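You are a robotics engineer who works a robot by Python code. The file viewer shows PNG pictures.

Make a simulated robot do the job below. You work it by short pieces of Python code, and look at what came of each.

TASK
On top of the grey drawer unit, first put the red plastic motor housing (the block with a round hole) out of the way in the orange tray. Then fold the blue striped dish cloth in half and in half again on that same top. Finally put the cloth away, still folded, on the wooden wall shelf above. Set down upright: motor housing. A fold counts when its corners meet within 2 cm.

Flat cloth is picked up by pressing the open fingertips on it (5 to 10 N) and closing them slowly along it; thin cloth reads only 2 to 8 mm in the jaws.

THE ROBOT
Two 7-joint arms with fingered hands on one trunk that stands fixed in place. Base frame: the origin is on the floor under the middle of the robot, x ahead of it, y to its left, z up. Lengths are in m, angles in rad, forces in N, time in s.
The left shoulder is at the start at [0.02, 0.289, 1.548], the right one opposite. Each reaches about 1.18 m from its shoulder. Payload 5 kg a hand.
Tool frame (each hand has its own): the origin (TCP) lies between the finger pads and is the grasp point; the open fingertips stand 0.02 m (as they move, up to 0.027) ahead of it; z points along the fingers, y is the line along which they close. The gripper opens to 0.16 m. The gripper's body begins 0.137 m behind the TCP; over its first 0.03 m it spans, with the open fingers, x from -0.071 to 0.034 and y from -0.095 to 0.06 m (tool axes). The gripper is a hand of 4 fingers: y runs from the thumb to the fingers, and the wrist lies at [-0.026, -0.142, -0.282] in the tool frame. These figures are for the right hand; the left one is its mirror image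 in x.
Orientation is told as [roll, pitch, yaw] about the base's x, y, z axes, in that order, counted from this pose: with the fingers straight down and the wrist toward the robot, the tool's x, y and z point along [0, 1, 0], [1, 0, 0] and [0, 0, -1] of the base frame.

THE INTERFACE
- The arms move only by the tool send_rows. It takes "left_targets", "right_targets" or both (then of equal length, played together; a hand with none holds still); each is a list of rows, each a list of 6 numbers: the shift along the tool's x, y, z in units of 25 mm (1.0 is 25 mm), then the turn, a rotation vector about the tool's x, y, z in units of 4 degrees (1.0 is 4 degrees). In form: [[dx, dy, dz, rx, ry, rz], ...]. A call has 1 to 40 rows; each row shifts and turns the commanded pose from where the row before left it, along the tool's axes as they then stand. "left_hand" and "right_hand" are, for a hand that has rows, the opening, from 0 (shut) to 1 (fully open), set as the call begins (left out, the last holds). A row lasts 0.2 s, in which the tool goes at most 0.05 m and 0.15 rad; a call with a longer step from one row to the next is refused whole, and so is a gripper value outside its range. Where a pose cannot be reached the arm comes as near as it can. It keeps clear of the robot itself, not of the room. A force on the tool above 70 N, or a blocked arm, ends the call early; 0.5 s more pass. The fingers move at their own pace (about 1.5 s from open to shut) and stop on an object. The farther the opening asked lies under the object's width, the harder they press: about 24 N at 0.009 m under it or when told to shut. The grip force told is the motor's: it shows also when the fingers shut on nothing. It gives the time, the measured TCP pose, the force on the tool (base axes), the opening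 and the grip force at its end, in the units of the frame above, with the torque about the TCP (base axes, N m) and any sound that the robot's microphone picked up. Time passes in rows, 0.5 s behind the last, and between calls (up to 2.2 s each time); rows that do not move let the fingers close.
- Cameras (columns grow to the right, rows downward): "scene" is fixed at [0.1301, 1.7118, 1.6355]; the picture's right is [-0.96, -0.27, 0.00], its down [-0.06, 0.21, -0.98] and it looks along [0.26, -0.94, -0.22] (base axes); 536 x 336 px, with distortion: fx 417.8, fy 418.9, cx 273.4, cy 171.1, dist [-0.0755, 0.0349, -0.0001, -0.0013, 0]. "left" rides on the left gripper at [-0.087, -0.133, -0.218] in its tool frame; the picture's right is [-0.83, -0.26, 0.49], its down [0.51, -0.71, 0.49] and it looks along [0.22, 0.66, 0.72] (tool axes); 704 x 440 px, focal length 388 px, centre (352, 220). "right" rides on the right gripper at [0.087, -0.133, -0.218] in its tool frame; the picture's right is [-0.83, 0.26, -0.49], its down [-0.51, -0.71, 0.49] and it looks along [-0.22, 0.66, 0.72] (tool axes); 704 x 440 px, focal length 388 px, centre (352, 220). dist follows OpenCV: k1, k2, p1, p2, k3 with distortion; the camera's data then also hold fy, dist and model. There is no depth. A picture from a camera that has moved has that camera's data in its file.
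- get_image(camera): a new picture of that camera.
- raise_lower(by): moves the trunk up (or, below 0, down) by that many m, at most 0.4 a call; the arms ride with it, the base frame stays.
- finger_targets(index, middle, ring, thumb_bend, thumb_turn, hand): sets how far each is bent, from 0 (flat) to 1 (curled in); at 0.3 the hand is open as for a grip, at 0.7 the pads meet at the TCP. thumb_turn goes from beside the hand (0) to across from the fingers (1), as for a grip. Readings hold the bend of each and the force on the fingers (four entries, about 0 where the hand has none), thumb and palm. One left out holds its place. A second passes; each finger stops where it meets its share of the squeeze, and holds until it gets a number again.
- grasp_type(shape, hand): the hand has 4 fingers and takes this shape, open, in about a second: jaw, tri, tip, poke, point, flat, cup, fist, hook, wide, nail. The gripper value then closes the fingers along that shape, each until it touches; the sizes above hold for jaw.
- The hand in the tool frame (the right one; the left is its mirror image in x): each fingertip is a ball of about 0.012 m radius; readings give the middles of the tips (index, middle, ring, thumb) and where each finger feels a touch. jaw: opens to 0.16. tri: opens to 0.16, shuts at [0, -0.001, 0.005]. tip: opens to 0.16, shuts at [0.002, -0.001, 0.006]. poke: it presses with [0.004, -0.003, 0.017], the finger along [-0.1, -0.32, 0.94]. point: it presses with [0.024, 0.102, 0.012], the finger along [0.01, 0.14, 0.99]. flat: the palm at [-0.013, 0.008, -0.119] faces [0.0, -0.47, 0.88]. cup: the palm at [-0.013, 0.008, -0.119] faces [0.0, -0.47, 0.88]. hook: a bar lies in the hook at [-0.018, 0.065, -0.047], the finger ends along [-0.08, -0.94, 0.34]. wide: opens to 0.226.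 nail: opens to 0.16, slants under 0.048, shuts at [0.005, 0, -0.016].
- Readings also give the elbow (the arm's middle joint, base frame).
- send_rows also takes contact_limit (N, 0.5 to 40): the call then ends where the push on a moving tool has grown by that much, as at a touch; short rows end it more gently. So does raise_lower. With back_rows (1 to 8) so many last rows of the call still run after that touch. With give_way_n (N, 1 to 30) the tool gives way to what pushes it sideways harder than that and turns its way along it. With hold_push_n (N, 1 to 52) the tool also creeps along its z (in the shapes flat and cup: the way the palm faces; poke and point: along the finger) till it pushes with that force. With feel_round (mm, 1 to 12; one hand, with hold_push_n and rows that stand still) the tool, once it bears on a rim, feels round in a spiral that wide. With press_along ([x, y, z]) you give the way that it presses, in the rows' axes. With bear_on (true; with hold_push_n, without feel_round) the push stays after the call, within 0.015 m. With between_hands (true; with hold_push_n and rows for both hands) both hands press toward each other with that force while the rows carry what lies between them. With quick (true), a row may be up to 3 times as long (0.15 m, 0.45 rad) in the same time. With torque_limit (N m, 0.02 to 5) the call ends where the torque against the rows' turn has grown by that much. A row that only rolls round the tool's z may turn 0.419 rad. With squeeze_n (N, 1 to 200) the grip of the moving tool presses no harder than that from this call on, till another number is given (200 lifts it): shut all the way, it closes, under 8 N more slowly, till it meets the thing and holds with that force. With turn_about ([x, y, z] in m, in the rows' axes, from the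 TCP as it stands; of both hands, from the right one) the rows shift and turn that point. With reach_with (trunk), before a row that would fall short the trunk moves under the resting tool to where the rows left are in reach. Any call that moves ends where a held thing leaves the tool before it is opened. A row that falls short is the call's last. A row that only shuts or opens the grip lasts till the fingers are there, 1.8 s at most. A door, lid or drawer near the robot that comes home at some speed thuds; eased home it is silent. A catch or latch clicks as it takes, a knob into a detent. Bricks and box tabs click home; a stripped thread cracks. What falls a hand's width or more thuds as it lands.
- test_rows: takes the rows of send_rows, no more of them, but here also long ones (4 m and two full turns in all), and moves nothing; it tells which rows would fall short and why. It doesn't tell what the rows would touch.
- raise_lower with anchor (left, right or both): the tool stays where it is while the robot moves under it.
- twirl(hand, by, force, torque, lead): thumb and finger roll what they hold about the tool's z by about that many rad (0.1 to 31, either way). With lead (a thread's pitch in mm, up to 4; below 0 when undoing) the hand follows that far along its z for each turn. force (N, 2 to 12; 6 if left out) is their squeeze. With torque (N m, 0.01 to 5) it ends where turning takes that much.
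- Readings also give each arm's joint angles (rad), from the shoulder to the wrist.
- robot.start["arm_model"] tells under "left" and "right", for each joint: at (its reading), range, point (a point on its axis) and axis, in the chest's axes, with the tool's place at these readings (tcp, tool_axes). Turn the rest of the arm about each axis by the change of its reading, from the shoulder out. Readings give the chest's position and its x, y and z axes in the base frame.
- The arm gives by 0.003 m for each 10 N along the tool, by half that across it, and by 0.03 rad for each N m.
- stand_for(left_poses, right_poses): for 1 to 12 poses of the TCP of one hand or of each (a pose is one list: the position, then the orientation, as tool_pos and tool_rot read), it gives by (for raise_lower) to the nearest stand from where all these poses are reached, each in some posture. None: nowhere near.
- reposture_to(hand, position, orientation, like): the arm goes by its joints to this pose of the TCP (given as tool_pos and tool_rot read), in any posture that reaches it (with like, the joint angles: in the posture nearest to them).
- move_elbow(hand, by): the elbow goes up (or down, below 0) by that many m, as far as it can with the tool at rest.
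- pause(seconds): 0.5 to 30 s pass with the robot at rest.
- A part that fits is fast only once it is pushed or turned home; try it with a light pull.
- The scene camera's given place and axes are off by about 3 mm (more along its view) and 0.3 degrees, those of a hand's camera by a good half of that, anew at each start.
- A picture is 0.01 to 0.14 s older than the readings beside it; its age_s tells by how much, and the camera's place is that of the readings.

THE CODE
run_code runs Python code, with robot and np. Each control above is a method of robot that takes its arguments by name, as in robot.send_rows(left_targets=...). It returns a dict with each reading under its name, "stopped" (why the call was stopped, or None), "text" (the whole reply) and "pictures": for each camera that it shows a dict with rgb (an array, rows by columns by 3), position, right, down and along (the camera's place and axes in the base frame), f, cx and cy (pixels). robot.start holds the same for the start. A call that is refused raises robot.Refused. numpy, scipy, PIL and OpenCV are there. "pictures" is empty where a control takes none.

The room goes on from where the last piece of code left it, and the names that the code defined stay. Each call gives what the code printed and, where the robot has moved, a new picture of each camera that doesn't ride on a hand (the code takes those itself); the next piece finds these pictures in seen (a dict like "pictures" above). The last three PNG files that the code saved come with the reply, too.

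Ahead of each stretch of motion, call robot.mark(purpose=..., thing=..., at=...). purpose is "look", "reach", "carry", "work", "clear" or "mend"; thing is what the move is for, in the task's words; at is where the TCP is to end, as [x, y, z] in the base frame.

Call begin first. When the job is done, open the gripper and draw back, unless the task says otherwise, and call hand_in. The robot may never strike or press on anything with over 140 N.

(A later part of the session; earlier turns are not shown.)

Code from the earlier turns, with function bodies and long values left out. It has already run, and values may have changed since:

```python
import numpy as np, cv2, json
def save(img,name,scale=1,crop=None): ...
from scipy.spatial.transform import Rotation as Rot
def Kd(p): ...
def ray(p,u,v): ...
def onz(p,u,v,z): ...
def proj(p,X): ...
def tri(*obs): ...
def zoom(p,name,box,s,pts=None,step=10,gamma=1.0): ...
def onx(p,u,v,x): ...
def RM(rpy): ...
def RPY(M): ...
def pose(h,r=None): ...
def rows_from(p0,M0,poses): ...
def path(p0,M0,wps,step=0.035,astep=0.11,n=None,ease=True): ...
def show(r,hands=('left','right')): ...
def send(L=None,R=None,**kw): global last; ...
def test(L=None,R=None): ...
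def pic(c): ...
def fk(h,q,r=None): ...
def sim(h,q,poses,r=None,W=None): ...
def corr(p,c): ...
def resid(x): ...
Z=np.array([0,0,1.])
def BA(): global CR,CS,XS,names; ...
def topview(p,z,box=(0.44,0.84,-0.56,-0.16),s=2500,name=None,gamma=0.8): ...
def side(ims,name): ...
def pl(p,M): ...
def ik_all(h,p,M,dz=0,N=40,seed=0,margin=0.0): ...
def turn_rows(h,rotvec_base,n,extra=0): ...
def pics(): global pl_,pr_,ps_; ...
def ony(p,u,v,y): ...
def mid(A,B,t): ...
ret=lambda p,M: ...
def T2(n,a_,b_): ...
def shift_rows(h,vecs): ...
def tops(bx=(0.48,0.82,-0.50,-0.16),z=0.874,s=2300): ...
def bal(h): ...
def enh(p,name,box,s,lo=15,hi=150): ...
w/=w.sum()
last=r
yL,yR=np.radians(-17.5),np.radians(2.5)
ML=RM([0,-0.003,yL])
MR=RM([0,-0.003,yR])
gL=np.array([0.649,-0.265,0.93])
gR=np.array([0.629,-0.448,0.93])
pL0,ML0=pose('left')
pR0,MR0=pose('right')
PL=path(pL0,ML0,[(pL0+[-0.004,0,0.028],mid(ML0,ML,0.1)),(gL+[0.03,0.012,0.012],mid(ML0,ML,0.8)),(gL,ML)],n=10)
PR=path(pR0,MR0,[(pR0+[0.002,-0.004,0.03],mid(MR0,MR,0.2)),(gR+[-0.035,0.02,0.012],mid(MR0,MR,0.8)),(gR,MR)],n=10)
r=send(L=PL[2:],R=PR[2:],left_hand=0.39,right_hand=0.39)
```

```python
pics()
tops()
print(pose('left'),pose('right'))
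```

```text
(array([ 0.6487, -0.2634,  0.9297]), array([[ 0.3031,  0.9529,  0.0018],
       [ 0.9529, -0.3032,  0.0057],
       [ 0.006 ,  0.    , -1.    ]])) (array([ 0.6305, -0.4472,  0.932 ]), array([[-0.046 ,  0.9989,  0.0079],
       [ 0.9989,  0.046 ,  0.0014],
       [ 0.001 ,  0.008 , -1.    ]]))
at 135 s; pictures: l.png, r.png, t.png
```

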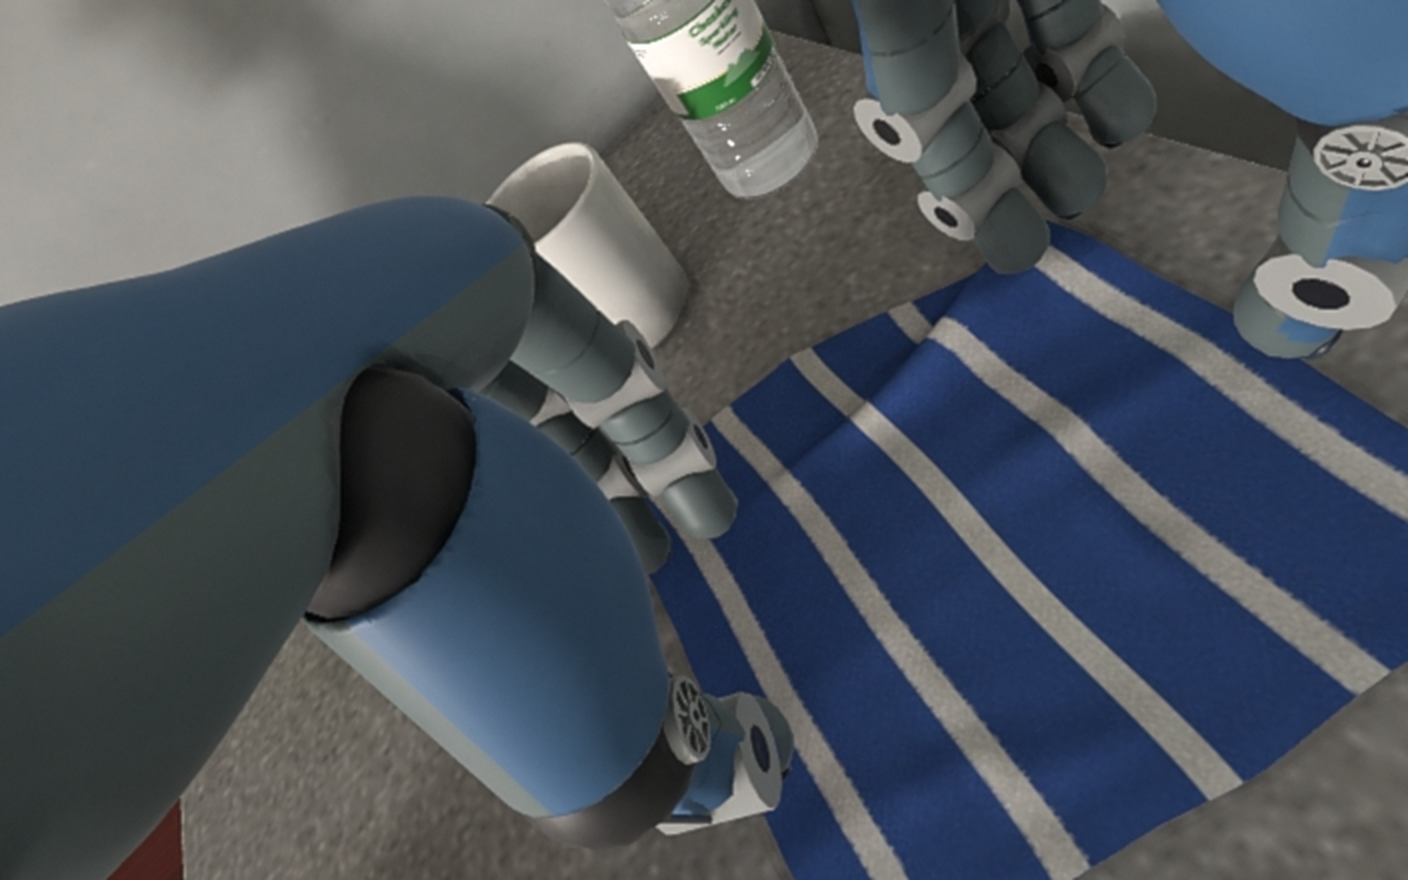

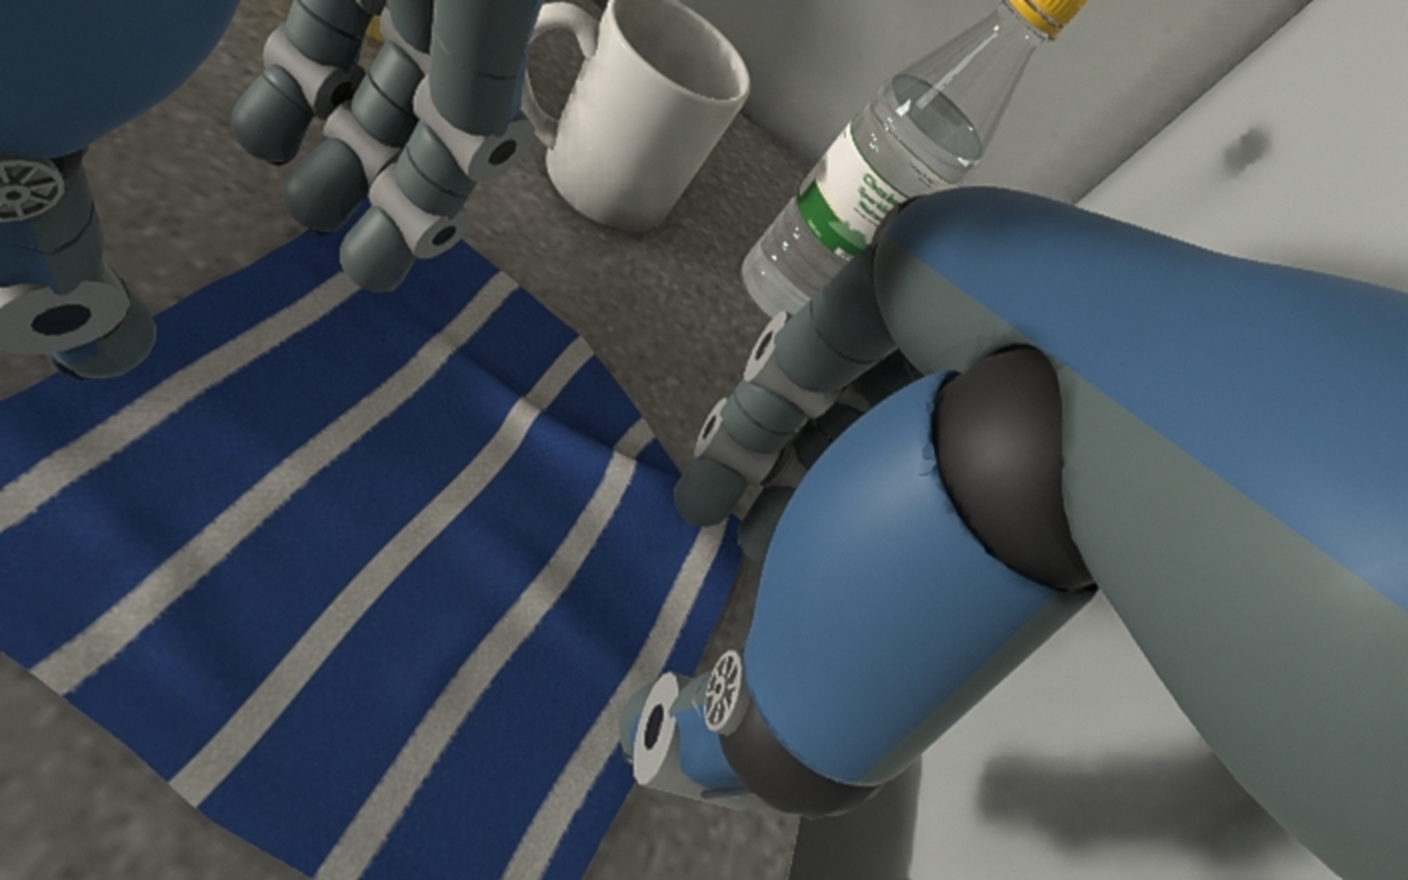

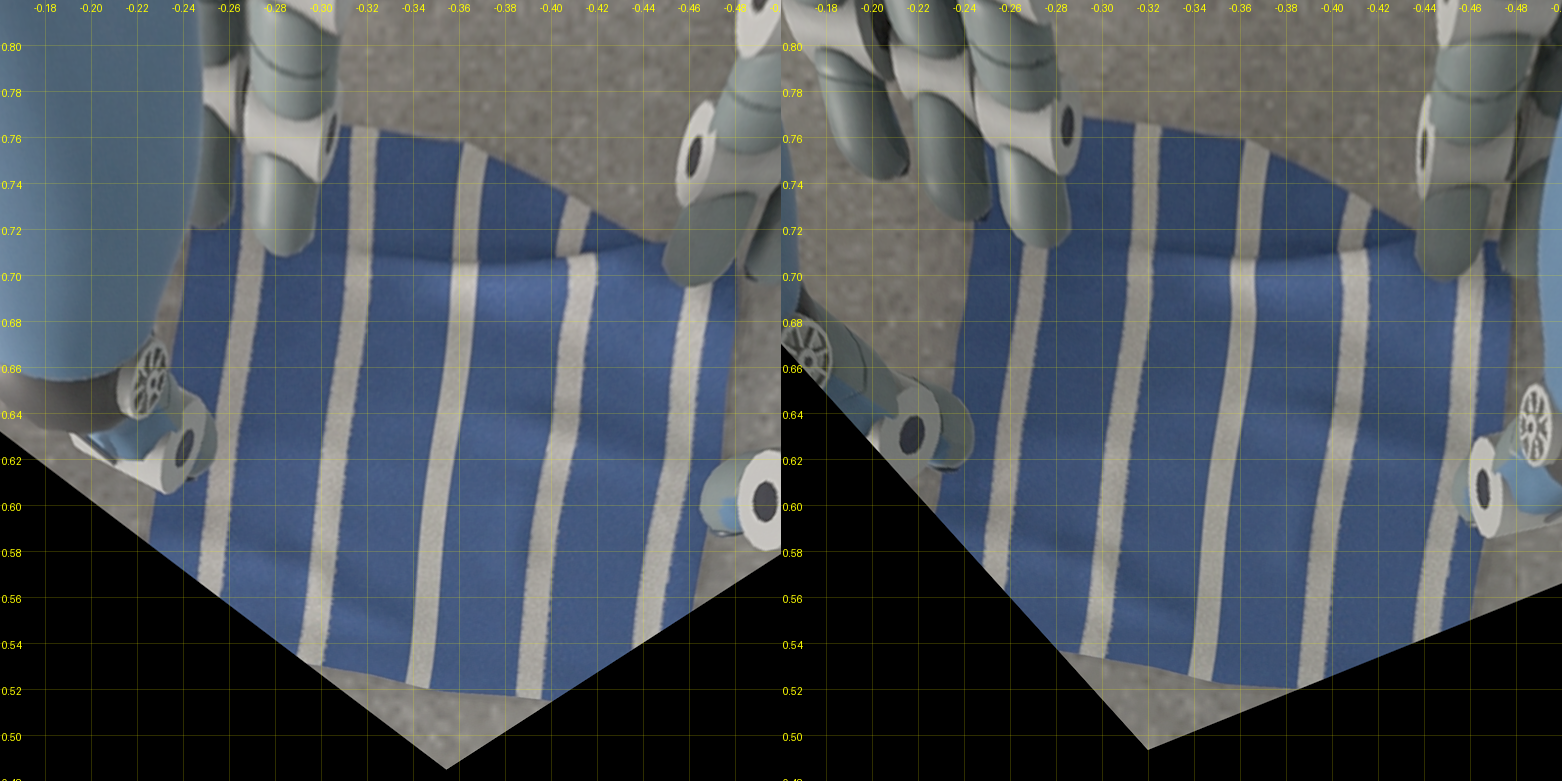

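```python
gL=np.array([0.653,-0.265,0.891]); gR=np.array([0.632,-0.448,0.891])
v=(gL-gR);v[2]=0;v/=np.linalg.norm(v); u=np.array([v[1],-v[0],0]); print(u,v)
def tilt(M,a): return Rot.from_rotvec(v*a).as_matrix()@M
for name,sg,xs,xe in (('A',-1,0.04,-0.06),('B',1,-0.09,0.01)):
  for a in (0.45,0.65,0.8):
    print(name,a)
    Lp=[(gL+Z*0.11+u*xs,tilt(ML,sg*a*0.3)),(gL+Z*0.06+u*(xs+xe)/2,tilt(ML,sg*a*0.6)),(gL+Z*0.01+u*xe,tilt(ML,sg*a)),(gL+Z*0.06+u*(xe+sg*0.05),tilt(ML,sg*a))]
    Rp=[(gR+Z*0.11+u*xs,tilt(MR,sg*a*0.3)),(gR+Z*0.06+u*(xs+xe)/2,tilt(MR,sg*a*0.6)),(gR+Z*0.01+u*xe,tilt(MR,sg*a)),(gR+Z*0.06+u*(xe+sg*0.05),tilt(MR,sg*a))]
    test(L=Lp,R=Rp)
print(last['left_joints'] if 'left_joints' in last else [k for k in last.keys()])
```

```text
[ 0.9935 -0.114   0.    ] [0.114  0.9935 0.    ]
A 0.45
every row is in reach
left fingertips at the last pose, as now bent (base frame): [[0.58, -0.277, 0.963], [0.59, -0.248, 0.966], [0.595, -0.221, 0.974], [0.508, -0.242, 0.928]]
right fingertips at the last pose, as now bent (base frame): [[0.563, -0.424, 0.961], [0.564, -0.453, 0.964], [0.563, -0.482, 0.972], [0.484, -0.439, 0.926]]
A 0.65
every row is in reach
left fingertips at the last pose, as now bent (base frame): [[0.577, -0.277, 0.971], [0.586, -0.247, 0.975], [0.59, -0.22, 0.983], [0.513, -0.242, 0.922]]
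right fingertips at the last pose, as now bent (base frame): [[0.56, -0.423, 0.969], [0.56, -0.453, 0.973], [0.558, -0.481, 0.981], [0.489, -0.44, 0.919]]
A 0.8
left hand would fall short: row 3, 4 (row 3: joint 2, 5 at its end (1 is at the shoulder); short by 0.024 m and 0.122 rad; another posture of the arm reaches the last pose; with reach_with the robot looks for a place from which the rows are in reach)
left fingertips at the last pose, as now bent (base frame): [[0.574, -0.276, 0.976], [0.582, -0.247, 0.98], [0.584, -0.219, 0.988], [0.518, -0.243, 0.917]]
right fingertips at the last pose, as now bent (base frame): [[0.557, -0.423, 0.974], [0.556, -0.453, 0.978], [0.552, -0.481, 0.987], [0.494, -0.44, 0.914]]
B 0.45
left hand would fall short: row 4 (row 4: joint 2 at its end (1 is at the shoulder); short by 0.036 m and 0.0 rad; no clear posture reaches the last pose from here; it does with the tool turned by [-0.07, -0.244, 0.017] rad about the base axes; with reach_with the robot looks for a place from which the rows are in reach)
left fingertips at the last pose, as now bent (base frame): [[0.744, -0.296, 0.928], [0.754, -0.266, 0.925], [0.764, -0.24, 0.928], [0.673, -0.26, 0.966]]
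right fingertips at the last pose, as now bent (base frame): [[0.726, -0.443, 0.926], [0.728, -0.473, 0.925], [0.732, -0.502, 0.928], [0.648, -0.458, 0.965]]
B 0.65
left hand would fall short: row 3, 4 (row 3: joint 2 at its end (1 is at the shoulder); short by 0.023 m and 0.087 rad; no clear posture reaches the last pose from here; it does with the tool turned by [-0.14, -0.506, 0.07] rad about the base axes; with reach_with the robot looks for a place from which the rows are in reach)
left fingertips at the last pose, as now bent (base frame): [[0.739, -0.295, 0.922], [0.748, -0.266, 0.918], [0.759, -0.239, 0.919], [0.677, -0.26, 0.974]]
right fingertips at the last pose, as now bent (base frame): [[0.721, -0.442, 0.92], [0.722, -0.472, 0.918], [0.726, -0.501, 0.919], [0.652, -0.459, 0.973]]
B 0.8
left hand would fall short: row 3, 4 (row 3: joint 2 at its end (1 is at the shoulder); short by 0.042 m and 0.192 rad; no clear posture reaches the last pose from here; with reach_with the robot looks for a place from which the rows are in reach)
left fingertips at the last pose, as now bent (base frame): [[0.734, -0.294, 0.918], [0.742, -0.265, 0.913], [0.753, -0.239, 0.913], [0.681, -0.261, 0.979]]
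right fingertips at the last pose, as now bent (base frame): [[0.716, -0.442, 0.916], [0.717, -0.471, 0.913], [0.721, -0.501, 0.913], [0.656, -0.459, 0.978]]
['stopped', 'text', 'time_s', 'left_tool_pos', 'left_tool_rot', 'left_force', 'left_wrist_torque', 'left_width', 'left_finger_force', 'left_shape', 'left_bend', 'left_finger forces', 'left_fingertips', 'left_joint angles', 'left_elbow', 'right_tool_pos', 'right_tool_rot', 'right_force', 'right_wrist_torque', 'right_width', 'right_finger_force', 'right_shape', 'right_bend', 'right_finger forces', 'right_fingertips', 'right_joint angles', 'right_elbow', "left joints allow a turn about the tool's z of", "right joints allow a turn about the tool's z of", 'trunk travel left (down, up)', 'chest position', 'chest axes', 'pictures']
at 135 s; pictures: scene
```

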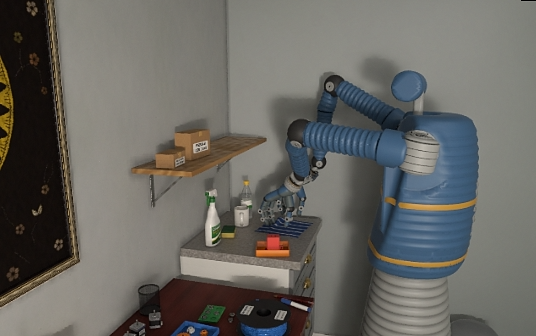

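```python
robot.mark(purpose='reach',thing='blue striped dish cloth',at=[0.653,-0.265,0.891])
pL,M_L=pose('left');pR,M_R=pose('right')
send(L=path(pL,M_L,[(gL+Z*0.005,ML)],n=4),R=path(pR,M_R,[(gR+Z*0.005,MR)],n=4))
last=robot.send_rows(left_targets=[[0]*6]*4,right_targets=[[0]*6]*4,hold_push_n=7);show(last)
print(bal('left'),bal('right'))
print(last['left_fingertips'],last['right_fingertips'])
```

```text
t 136.1 stopped: None
left pos [0.6535, -0.2666, 0.8963] rot [-0.002, -0.001, -0.306] F [0.5, 0.6, -0.1] T [0.0, -0.01, 0.01] w 0.063 grip 0.1 ff [0.0, 0.0, 0.0, 0.1, 0.1, 0.0] elbow [0.4421, 0.1374, 1.4208]
right pos [0.6299, -0.4507, 0.895] rot [0.002, -0.005, 0.046] F [0.4, -0.8, 0.4] T [0.04, -0.01, -0.03] w 0.0593 grip 0.2 ff [0.0, 0.1, 0.0, 0.0, 0.0, 0.0] elbow [0.407, -0.4171, 1.5872]
  > left joints allow a turn about the tool's z of: [0.524, -0.698]
  > right joints allow a turn about the tool's z of: [1.047, -0.349]
t 137.3 stopped: None
left pos [0.6541, -0.2675, 0.8906] rot [-0.004, -0.001, -0.306] F [0.8, 0.5, 11.1] T [0.09, 0.38, 0.01] w 0.0633 grip 0.0 ff [0.0, 0.0, 0.0, 0.0, 2.7, 0.0] elbow [0.4422, 0.1368, 1.4161]
right pos [0.6306, -0.4486, 0.8903] rot [0.002, -0.003, 0.046] F [-1.3, 0.3, 8.7] T [0.03, 0.19, -0.03] w 0.0624 grip 0.0 ff [0.1, 0.1, 0.0, 0.0, 2.4, 0.1] elbow [0.4129, -0.417, 1.5816]
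  > left joints allow a turn about the tool's z of: [0.524, -0.698]
  > right joints allow a turn about the tool's z of: [1.047, -4.014]
(9.9, 1.2) (6.1, 2.6)
[[-0.0108, 0.0427, 0.0058], [0.0197, 0.0435, 0.0061], [0.0484, 0.0441, -0.0002], [0.001, -0.0454, 0.004]] [[0.0108, 0.0436, 0.0069], [-0.0187, 0.0432, 0.006], [-0.0484, 0.0436, 0.0], [0.0001, -0.0462, 0.0049]]
at 137 s; pictures: scene
```

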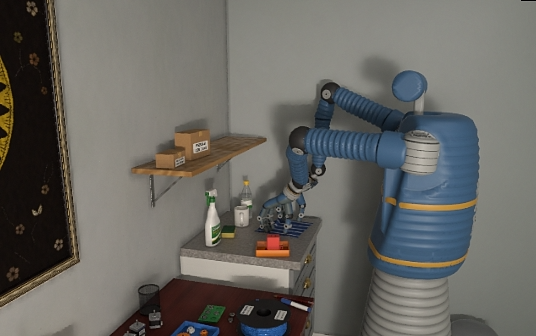

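```python
robot.mark(purpose='work',thing='blue striped dish cloth',at=[0.653,-0.265,0.891])
xl=pose('left')[1][:,0].copy(); xr=pose('right')[1][:,0].copy()
last=robot.send_rows(left_targets=turn_rows('left',xl*0.010,1,3),right_targets=turn_rows('right',xr*0.005,1,3),hold_push_n=8);show(last)
print(bal('left'),bal('right'))
```

```text
t 138.7 stopped: None
left pos [0.6543, -0.2683, 0.8916] rot [-0.002, 0.004, -0.308] F [0.3, 0.6, 8.2] T [-0.06, 0.0, -0.01] w 0.0618 grip 0.1 ff [1.2, 0.1, 0.0, 0.0, 0.6, 0.0] elbow [0.4405, 0.1328, 1.416]
right pos [0.631, -0.4485, 0.891] rot [0.0, -0.001, 0.043] F [-2.2, -0.8, 7.4] T [0.02, -0.26, 0.0] w 0.0612 grip 0.1 ff [0.1, 0.1, 0.0, 0.0, 0.0, 0.1] elbow [0.4091, -0.4155, 1.5786]
  > left joints allow a turn about the tool's z of: [0.524, -0.698]
  > right joints allow a turn about the tool's z of: [1.047, -0.349]
(3.8, 4.4) (0.2, 7.2)
at 139 s; pictures: scene
```

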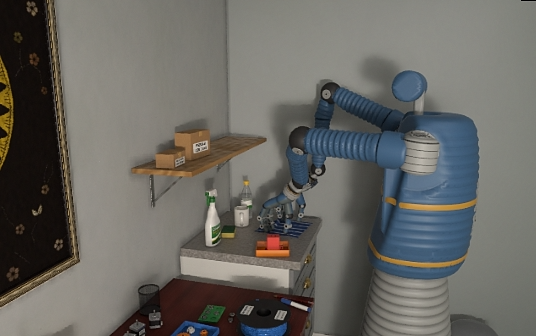

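```python
last=robot.send_rows(left_targets=[[0]*6]*3,right_targets=turn_rows('right',-xr*0.003,1,2),hold_push_n=8);show(last)
bl,br=bal('left'),bal('right');print(bl,br)
if min(bl+br)>1.3:
    last=robot.send_rows(left_targets=[[0]*6]*3,right_targets=[[0]*6]*3,left_hand=0.22,right_hand=0.22,hold_push_n=8);show(last)
    print(bal('left'),bal('right'))
    print(last['left_fingertips'],last['right_fingertips'])
pics()
```

```text
t 140.3 stopped: None
left pos [0.6544, -0.2683, 0.8915] rot [-0.002, 0.004, -0.308] F [-0.5, 0.7, 8.0] T [0.0, 0.03, 0.02] w 0.0618 grip 0.1 ff [0.8, 0.0, 0.0, 0.1, 0.4, 0.0] elbow [0.4405, 0.1328, 1.416]
right pos [0.6315, -0.4485, 0.8906] rot [0.003, -0.003, 0.04] F [-0.4, 0.7, 8.1] T [0.0, 0.0, -0.06] w 0.063 grip 0.1 ff [0.0, 0.0, 0.1, 0.0, 1.2, 0.0] elbow [0.4089, -0.4149, 1.5824]
  > left joints allow a turn about the tool's z of: [0.524, -0.698]
  > right joints allow a turn about the tool's z of: [1.047, -0.349]
(4.1, 3.9) (3.9, 4.2)
t 141.5 stopped: None
left pos [0.6544, -0.2672, 0.8884] rot [-0.002, 0.004, -0.308] F [-1.1, -0.5, 4.4] T [0.0, -0.05, -0.04] w 0.0301 grip 6.2 ff [0.0, 0.0, 0.1, 0.0, 0.0, 0.1] elbow [0.44, 0.1361, 1.4136]
right pos [0.6319, -0.4487, 0.8892] rot [0.005, -0.001, 0.042] F [1.2, -0.1, 2.6] T [0.03, -0.08, 0.02] w 0.0335 grip 9.5 ff [0.0, 0.0, 0.0, 0.0, 0.0, 0.0] elbow [0.4102, -0.4191, 1.5803]
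  > left joints allow a turn about the tool's z of: [0.524, -0.698]
  > right joints allow a turn about the tool's z of: [1.047, -0.349]
(1.0, 3.4) (0.0, 2.6)
[[-0.0112, 0.0208, 0.0038], [0.0186, 0.0249, 0.0043], [0.0485, 0.0248, -0.0003], [-0.0019, -0.015, 0.0007]] [[0.0105, 0.0218, 0.0056], [-0.0182, 0.0244, 0.005], [-0.0487, 0.0247, 0.0002], [0.0006, -0.0211, 0.0027]]
at 142 s; pictures: scene, l.png, r.png
```

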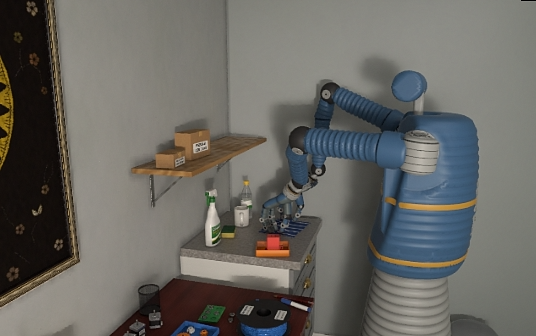

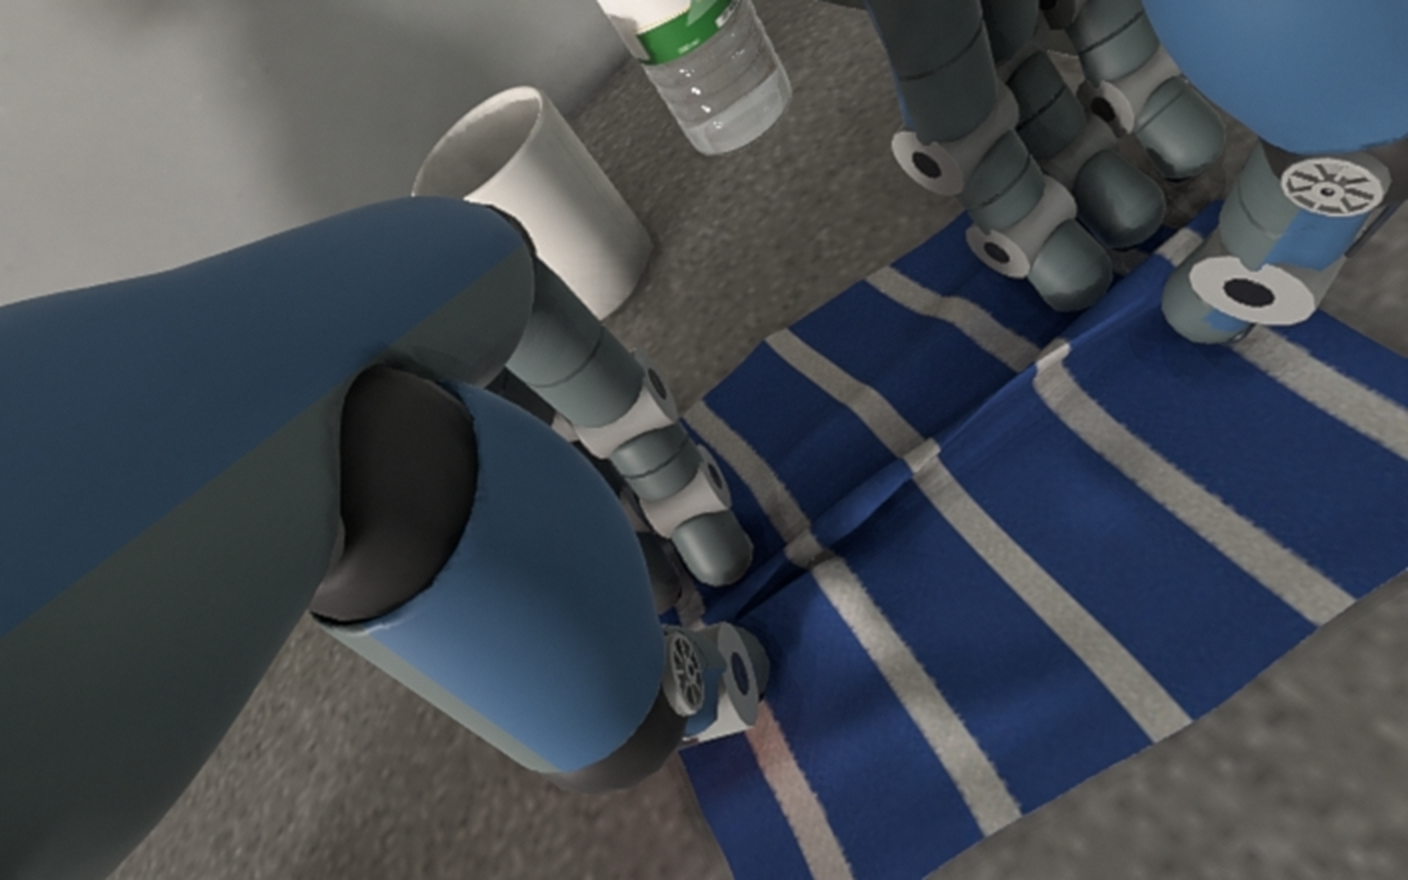

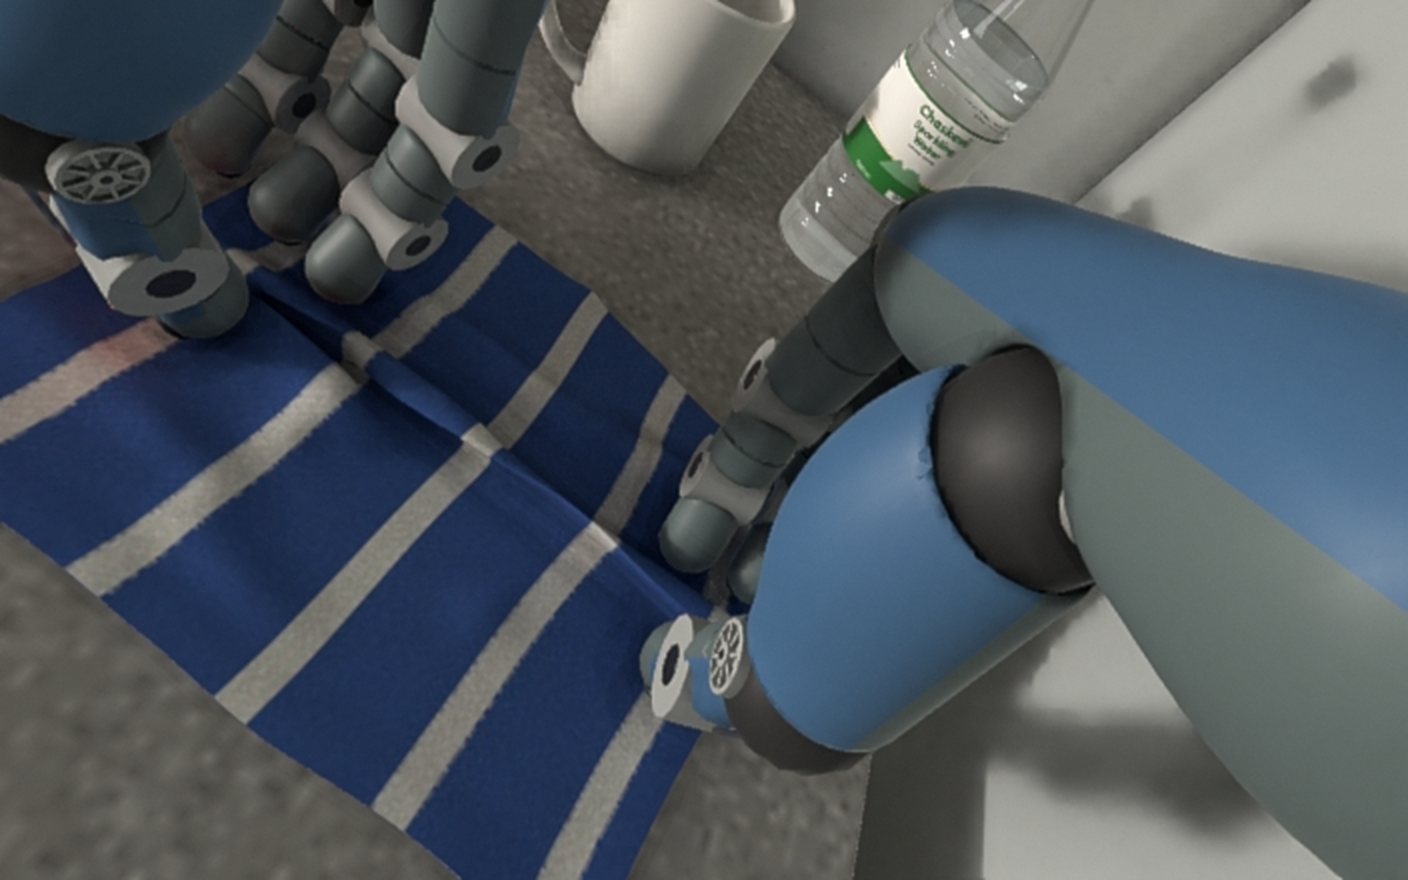

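```python
tops()
zoom(pl_,'z1.png',(300,100,660,360),4,gamma=0.65)
show(last)
```

```text
t 141.5 stopped: None
left pos [0.6544, -0.2672, 0.8884] rot [-0.002, 0.004, -0.308] F [-1.1, -0.5, 4.4] T [0.0, -0.05, -0.04] w 0.0301 grip 6.2 ff [0.0, 0.0, 0.1, 0.0, 0.0, 0.1] elbow [0.44, 0.1361, 1.4136]
right pos [0.6319, -0.4487, 0.8892] rot [0.005, -0.001, 0.042] F [1.2, -0.1, 2.6] T [0.03, -0.08, 0.02] w 0.0335 grip 9.5 ff [0.0, 0.0, 0.0, 0.0, 0.0, 0.0] elbow [0.4102, -0.4191, 1.5803]
  > left joints allow a turn about the tool's z of: [0.524, -0.698]
  > right joints allow a turn about the tool's z of: [1.047, -0.349]
at 142 s; pictures: t.png, z1.png
```

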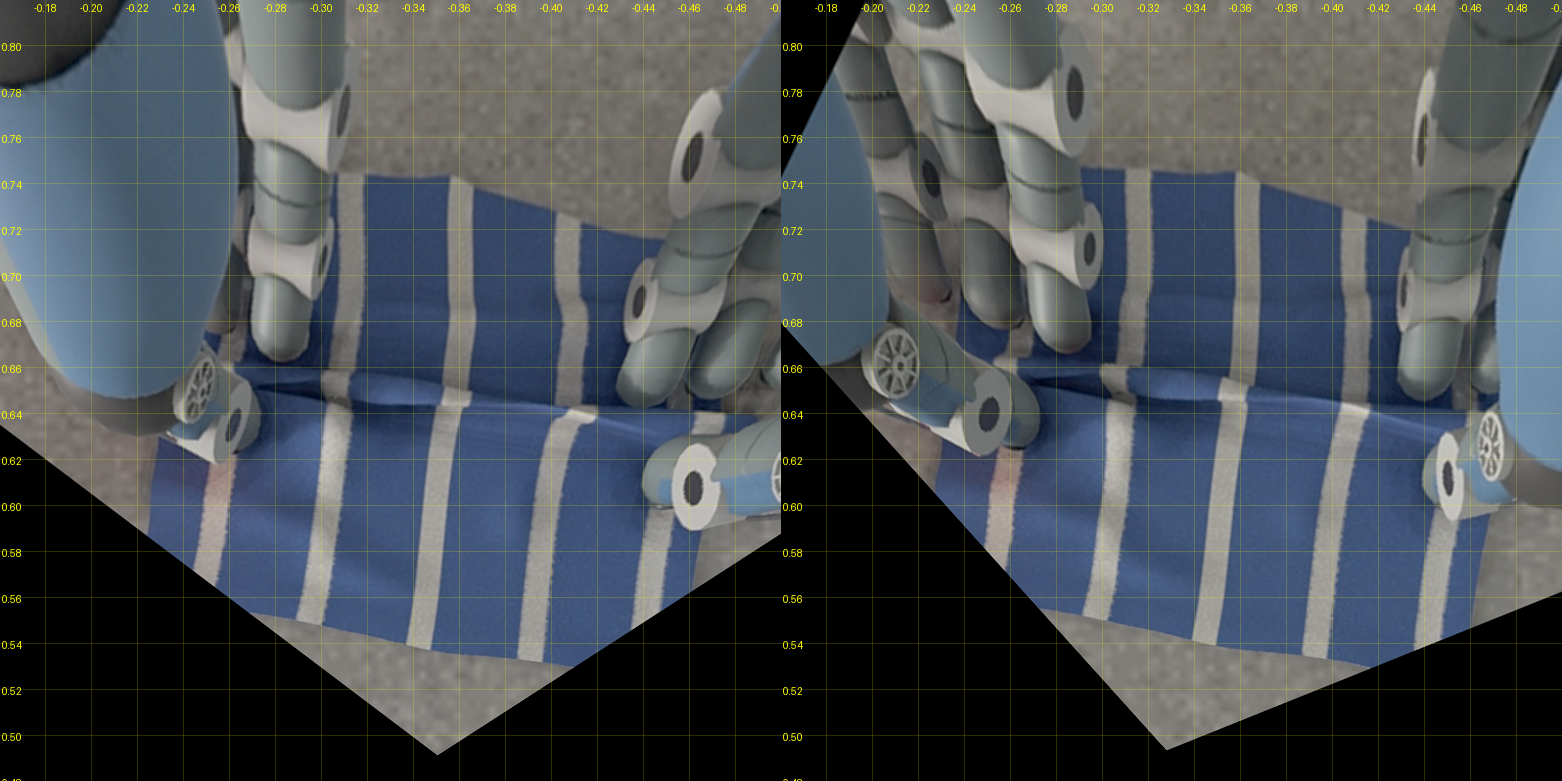

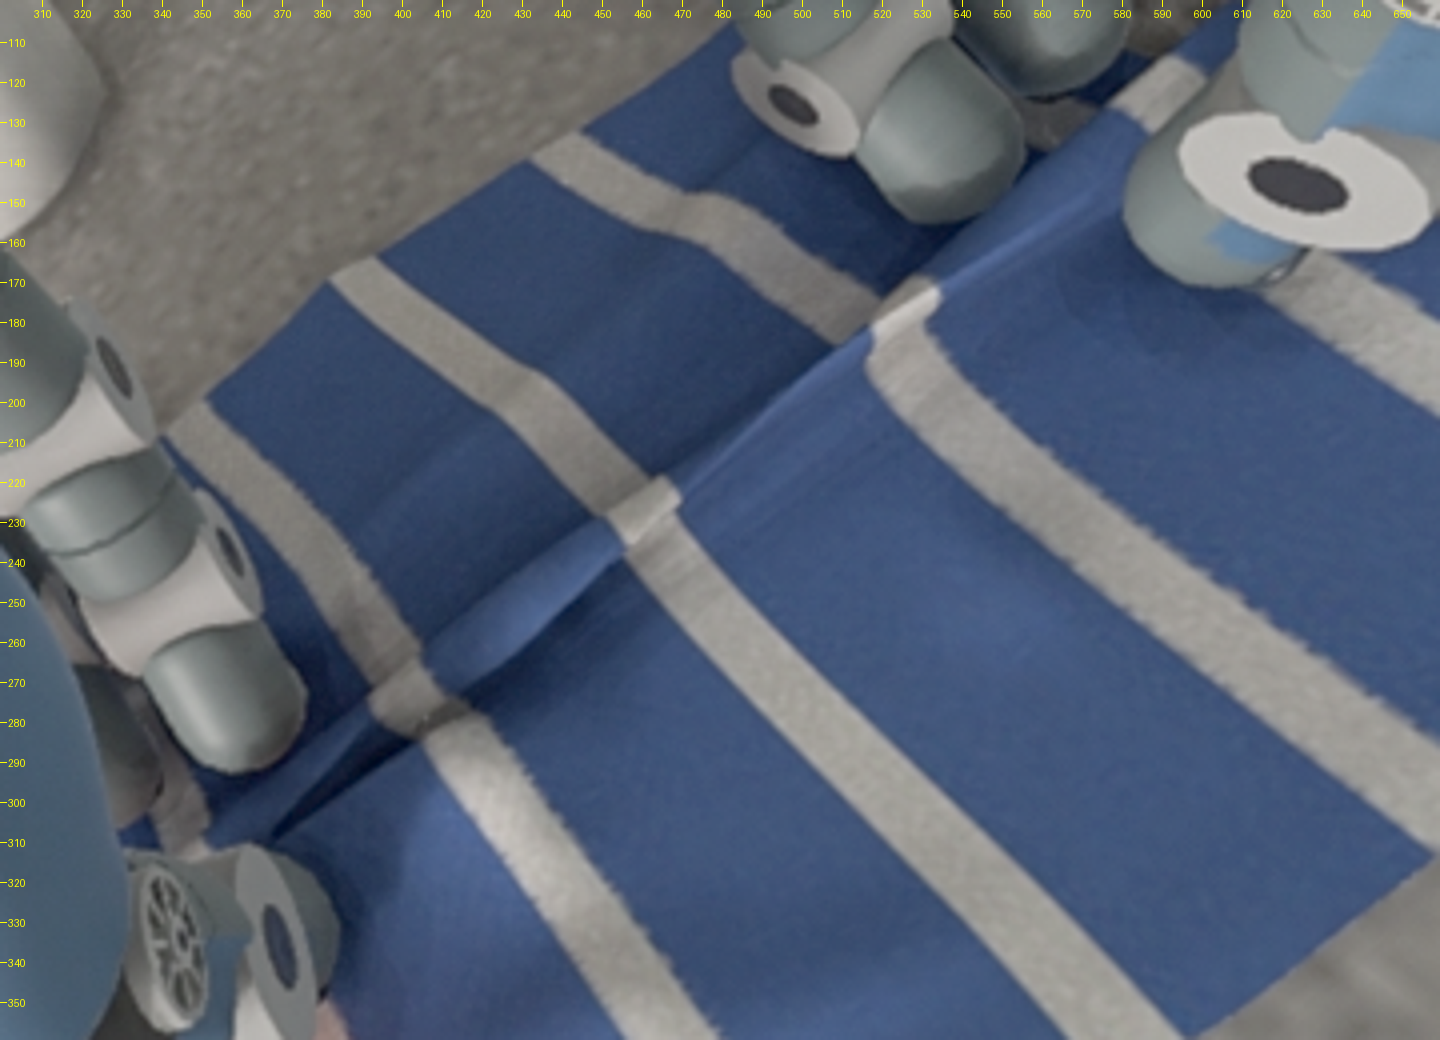

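```python
last=robot.send_rows(left_targets=turn_rows('left',-xl*0.010,1,2),right_targets=turn_rows('right',-xr*0.014,1,2),hold_push_n=8);show(last)
print(bal('left'),bal('right'))
print(last['left_fingertips'],last['right_fingertips'])
if not last['stopped']:
    last=robot.send_rows(left_targets=[[0]*6]*4,right_targets=[[0]*6]*4,left_hand=0,right_hand=0,hold_push_n=8);show(last)
    print(last['left_fingertips'],last['right_fingertips'])
pics();tops()
```

```text
t 142.9 stopped: None
left pos [0.6547, -0.2679, 0.8909] rot [-0.01, -0.005, -0.3] F [0.7, 0.3, 8.9] T [0.03, 0.07, -0.02] w 0.0242 grip 0.6 ff [0.0, 0.0, 0.0, 0.1, 3.7, 0.0] elbow [0.4426, 0.1353, 1.4141]
right pos [0.6309, -0.4487, 0.8906] rot [-0.002, -0.009, 0.043] F [0.0, 1.6, 9.7] T [0.08, 0.17, -0.02] w 0.0246 grip 0.3 ff [0.0, 0.1, 0.0, 0.0, 4.7, 0.1] elbow [0.4111, -0.4155, 1.5827]
  > left joints allow a turn about the tool's z of: [0.524, -0.698]
  > right joints allow a turn about the tool's z of: [1.047, -4.014]
(6.4, 2.5) (8.0, 1.7)
[[-0.0111, 0.0229, 0.0057], [0.0192, 0.0247, 0.0056], [0.0483, 0.0198, 0.0005], [0.0001, -0.0231, 0.0039]] [[0.0116, 0.0215, 0.006], [-0.0184, 0.022, 0.0061], [-0.0477, 0.0174, -0.0003], [-0.0007, -0.0256, 0.0035]]
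t 144.5 stopped: None
left pos [0.6544, -0.2686, 0.8891] rot [-0.011, -0.008, -0.299] F [-1.6, 0.3, 11.1] T [-0.14, -0.09, -0.03] w 0.0087 grip 24.3 ff [3.0, 0.0, 0.1, 0.0, 0.1, 0.1] elbow [0.4423, 0.1377, 1.414]
right pos [0.6293, -0.449, 0.8884] rot [-0.002, -0.02, 0.044] F [-1.1, 0.4, 11.3] T [0.11, -0.09, 0.0] w 0.0093 grip 24.2 ff [3.2, 0.0, 0.0, 0.0, 0.1, 0.1] elbow [0.4102, -0.4175, 1.5831]
  > left joints allow a turn about the tool's z of: [0.524, -0.698]
  > right joints allow a turn about the tool's z of: [1.047, -4.014]
[[-0.0093, 0.0137, 0.0042], [0.0186, 0.0119, 0.0045], [0.0479, 0.0127, 0.0], [0.0001, -0.0074, 0.0015]] [[0.0105, 0.013, 0.0044], [-0.0196, 0.0104, 0.0042], [-0.0491, 0.0111, 0.0], [-0.0004, -0.009, 0.0008]]
at 145 s; pictures: scene, l.png, r.png, t.png
```

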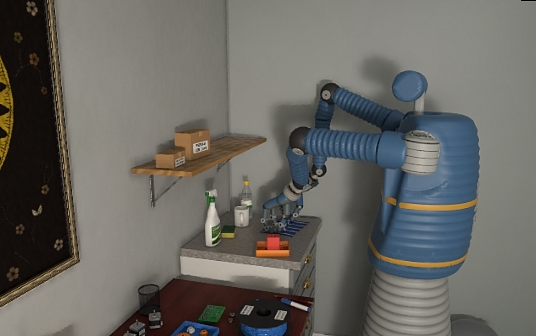

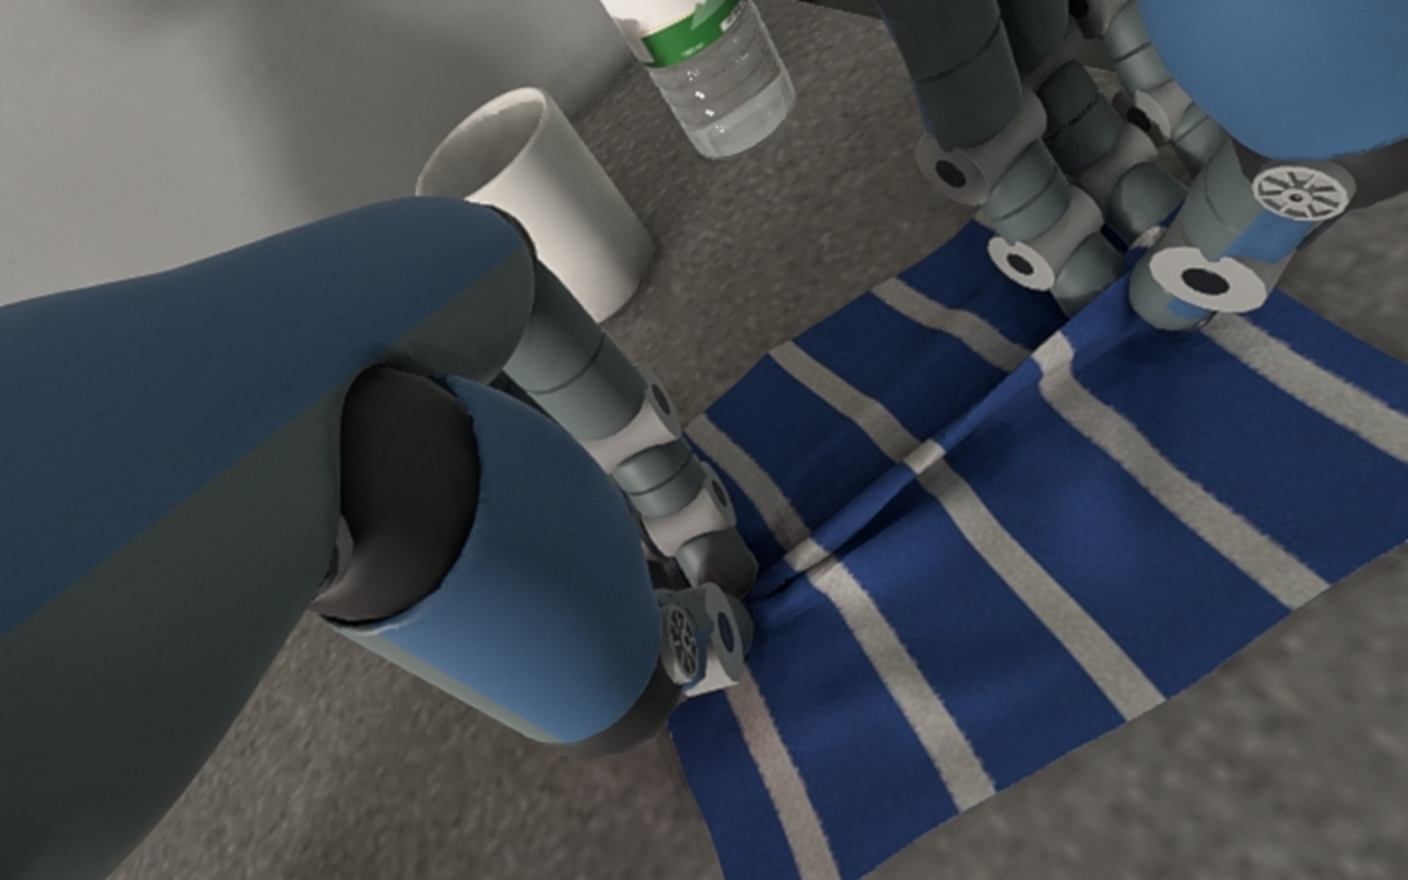

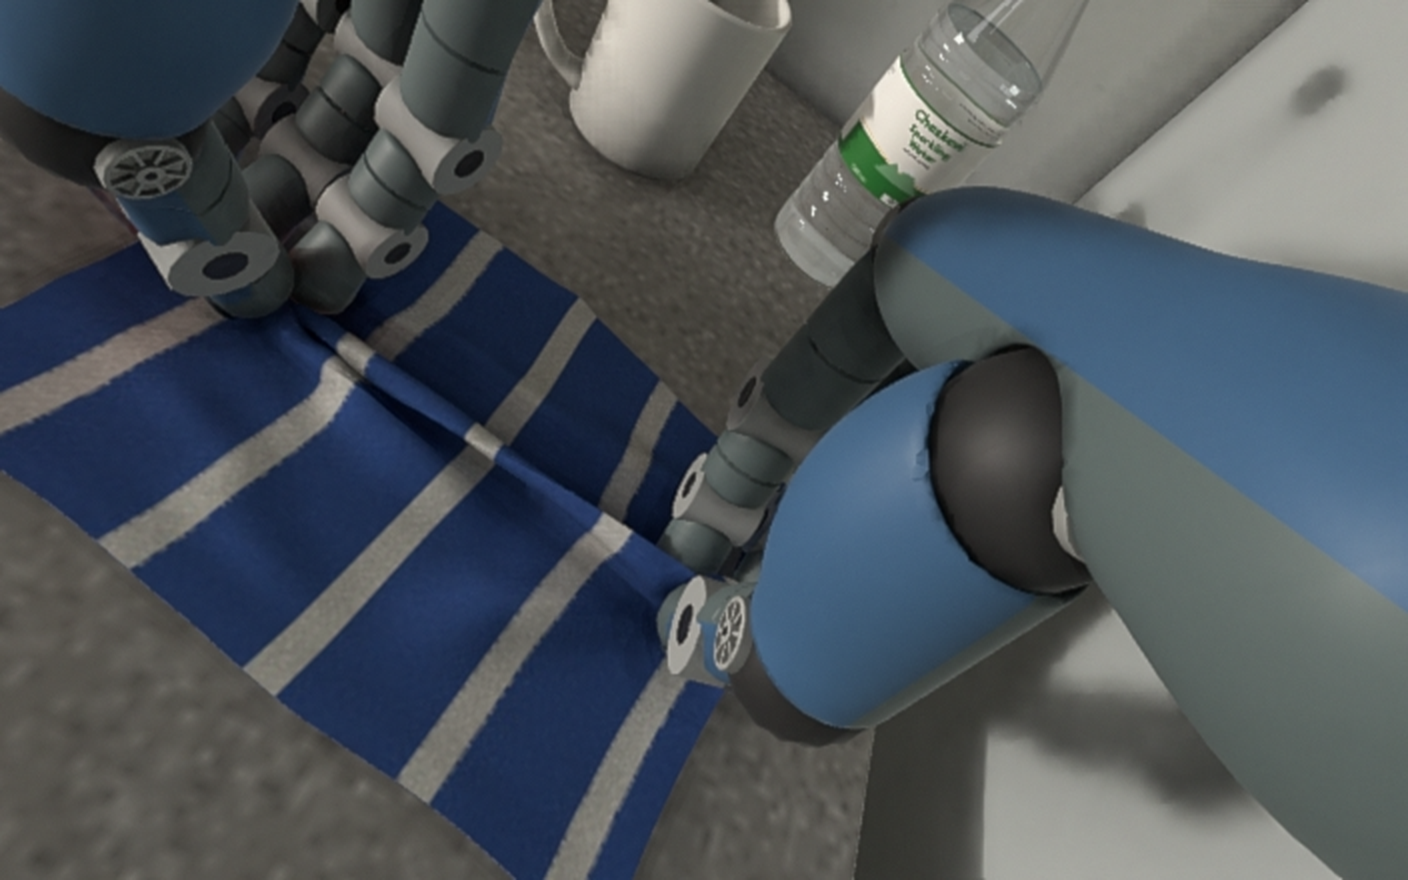

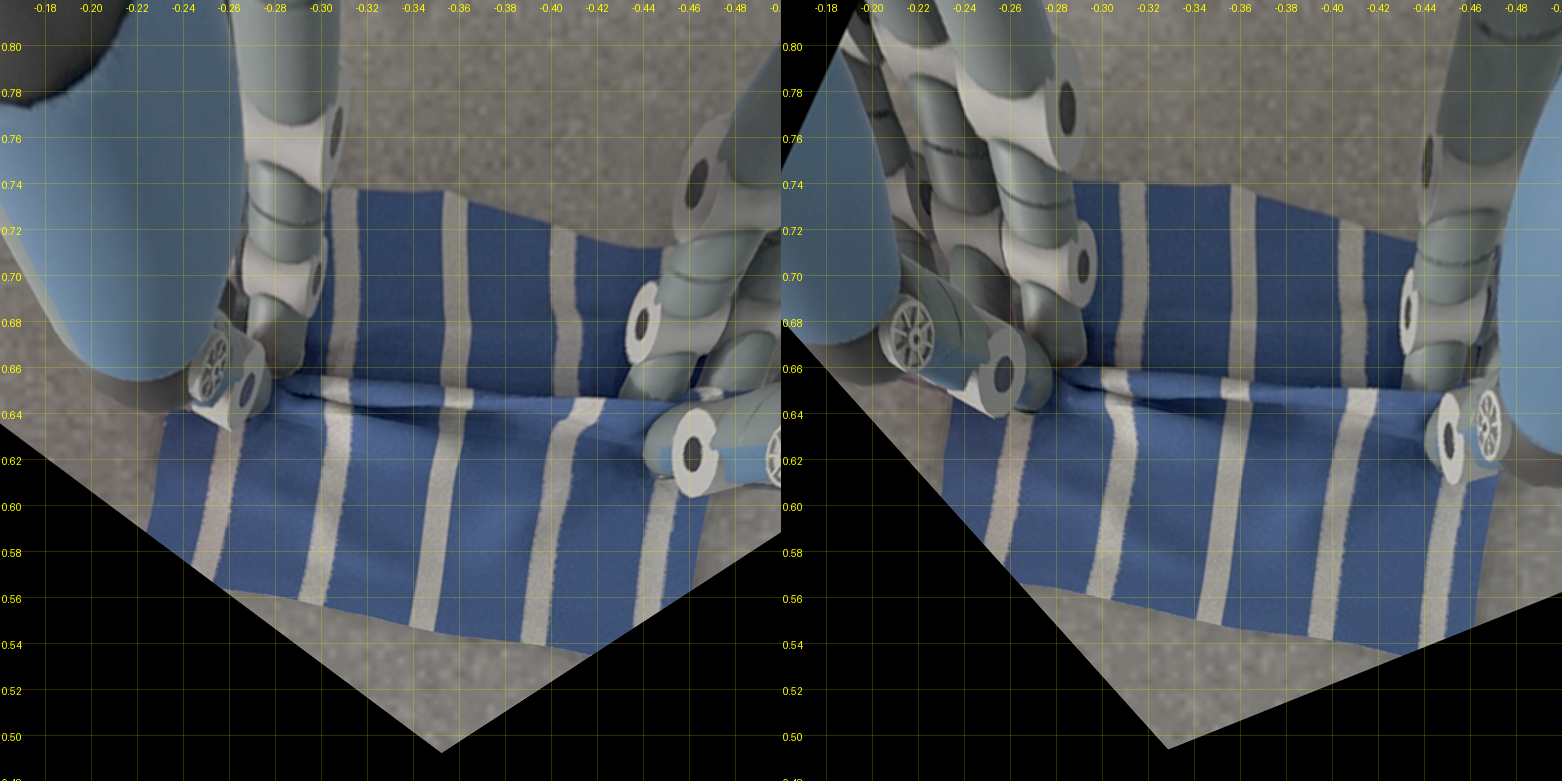

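```python
robot.mark(purpose='work',thing='blue striped dish cloth',at=[0.68,-0.27,1.01])
vs=[Z*0.004,Z*0.007,Z*0.009,Z*0.010]
last=robot.send_rows(left_targets=shift_rows('left',vs),right_targets=shift_rows('right',vs));show(last)
pics()
```

```text
t 146.0 stopped: None
left pos [0.6543, -0.2655, 0.9145] rot [-0.008, -0.002, -0.302] F [0.2, -1.5, 0.3] T [0.03, 0.07, 0.0] w 0.0061 grip 23.5 ff [0.0, 0.0, 0.0, 0.0, 0.0, 0.1] elbow [0.448, 0.1525, 1.4193]
right pos [0.6306, -0.4483, 0.9146] rot [-0.003, -0.011, 0.044] F [-0.1, 0.5, -0.5] T [0.04, 0.02, 0.01] w 0.0023 grip 24.3 ff [0.1, 0.1, 0.0, 0.0, 0.0, 0.0] elbow [0.3982, -0.4145, 1.6061]
  > left joints allow a turn about the tool's z of: [0.524, -0.698]
  > right joints allow a turn about the tool's z of: [1.047, -0.349]
at 148 s; pictures: scene, l.png, r.png
```

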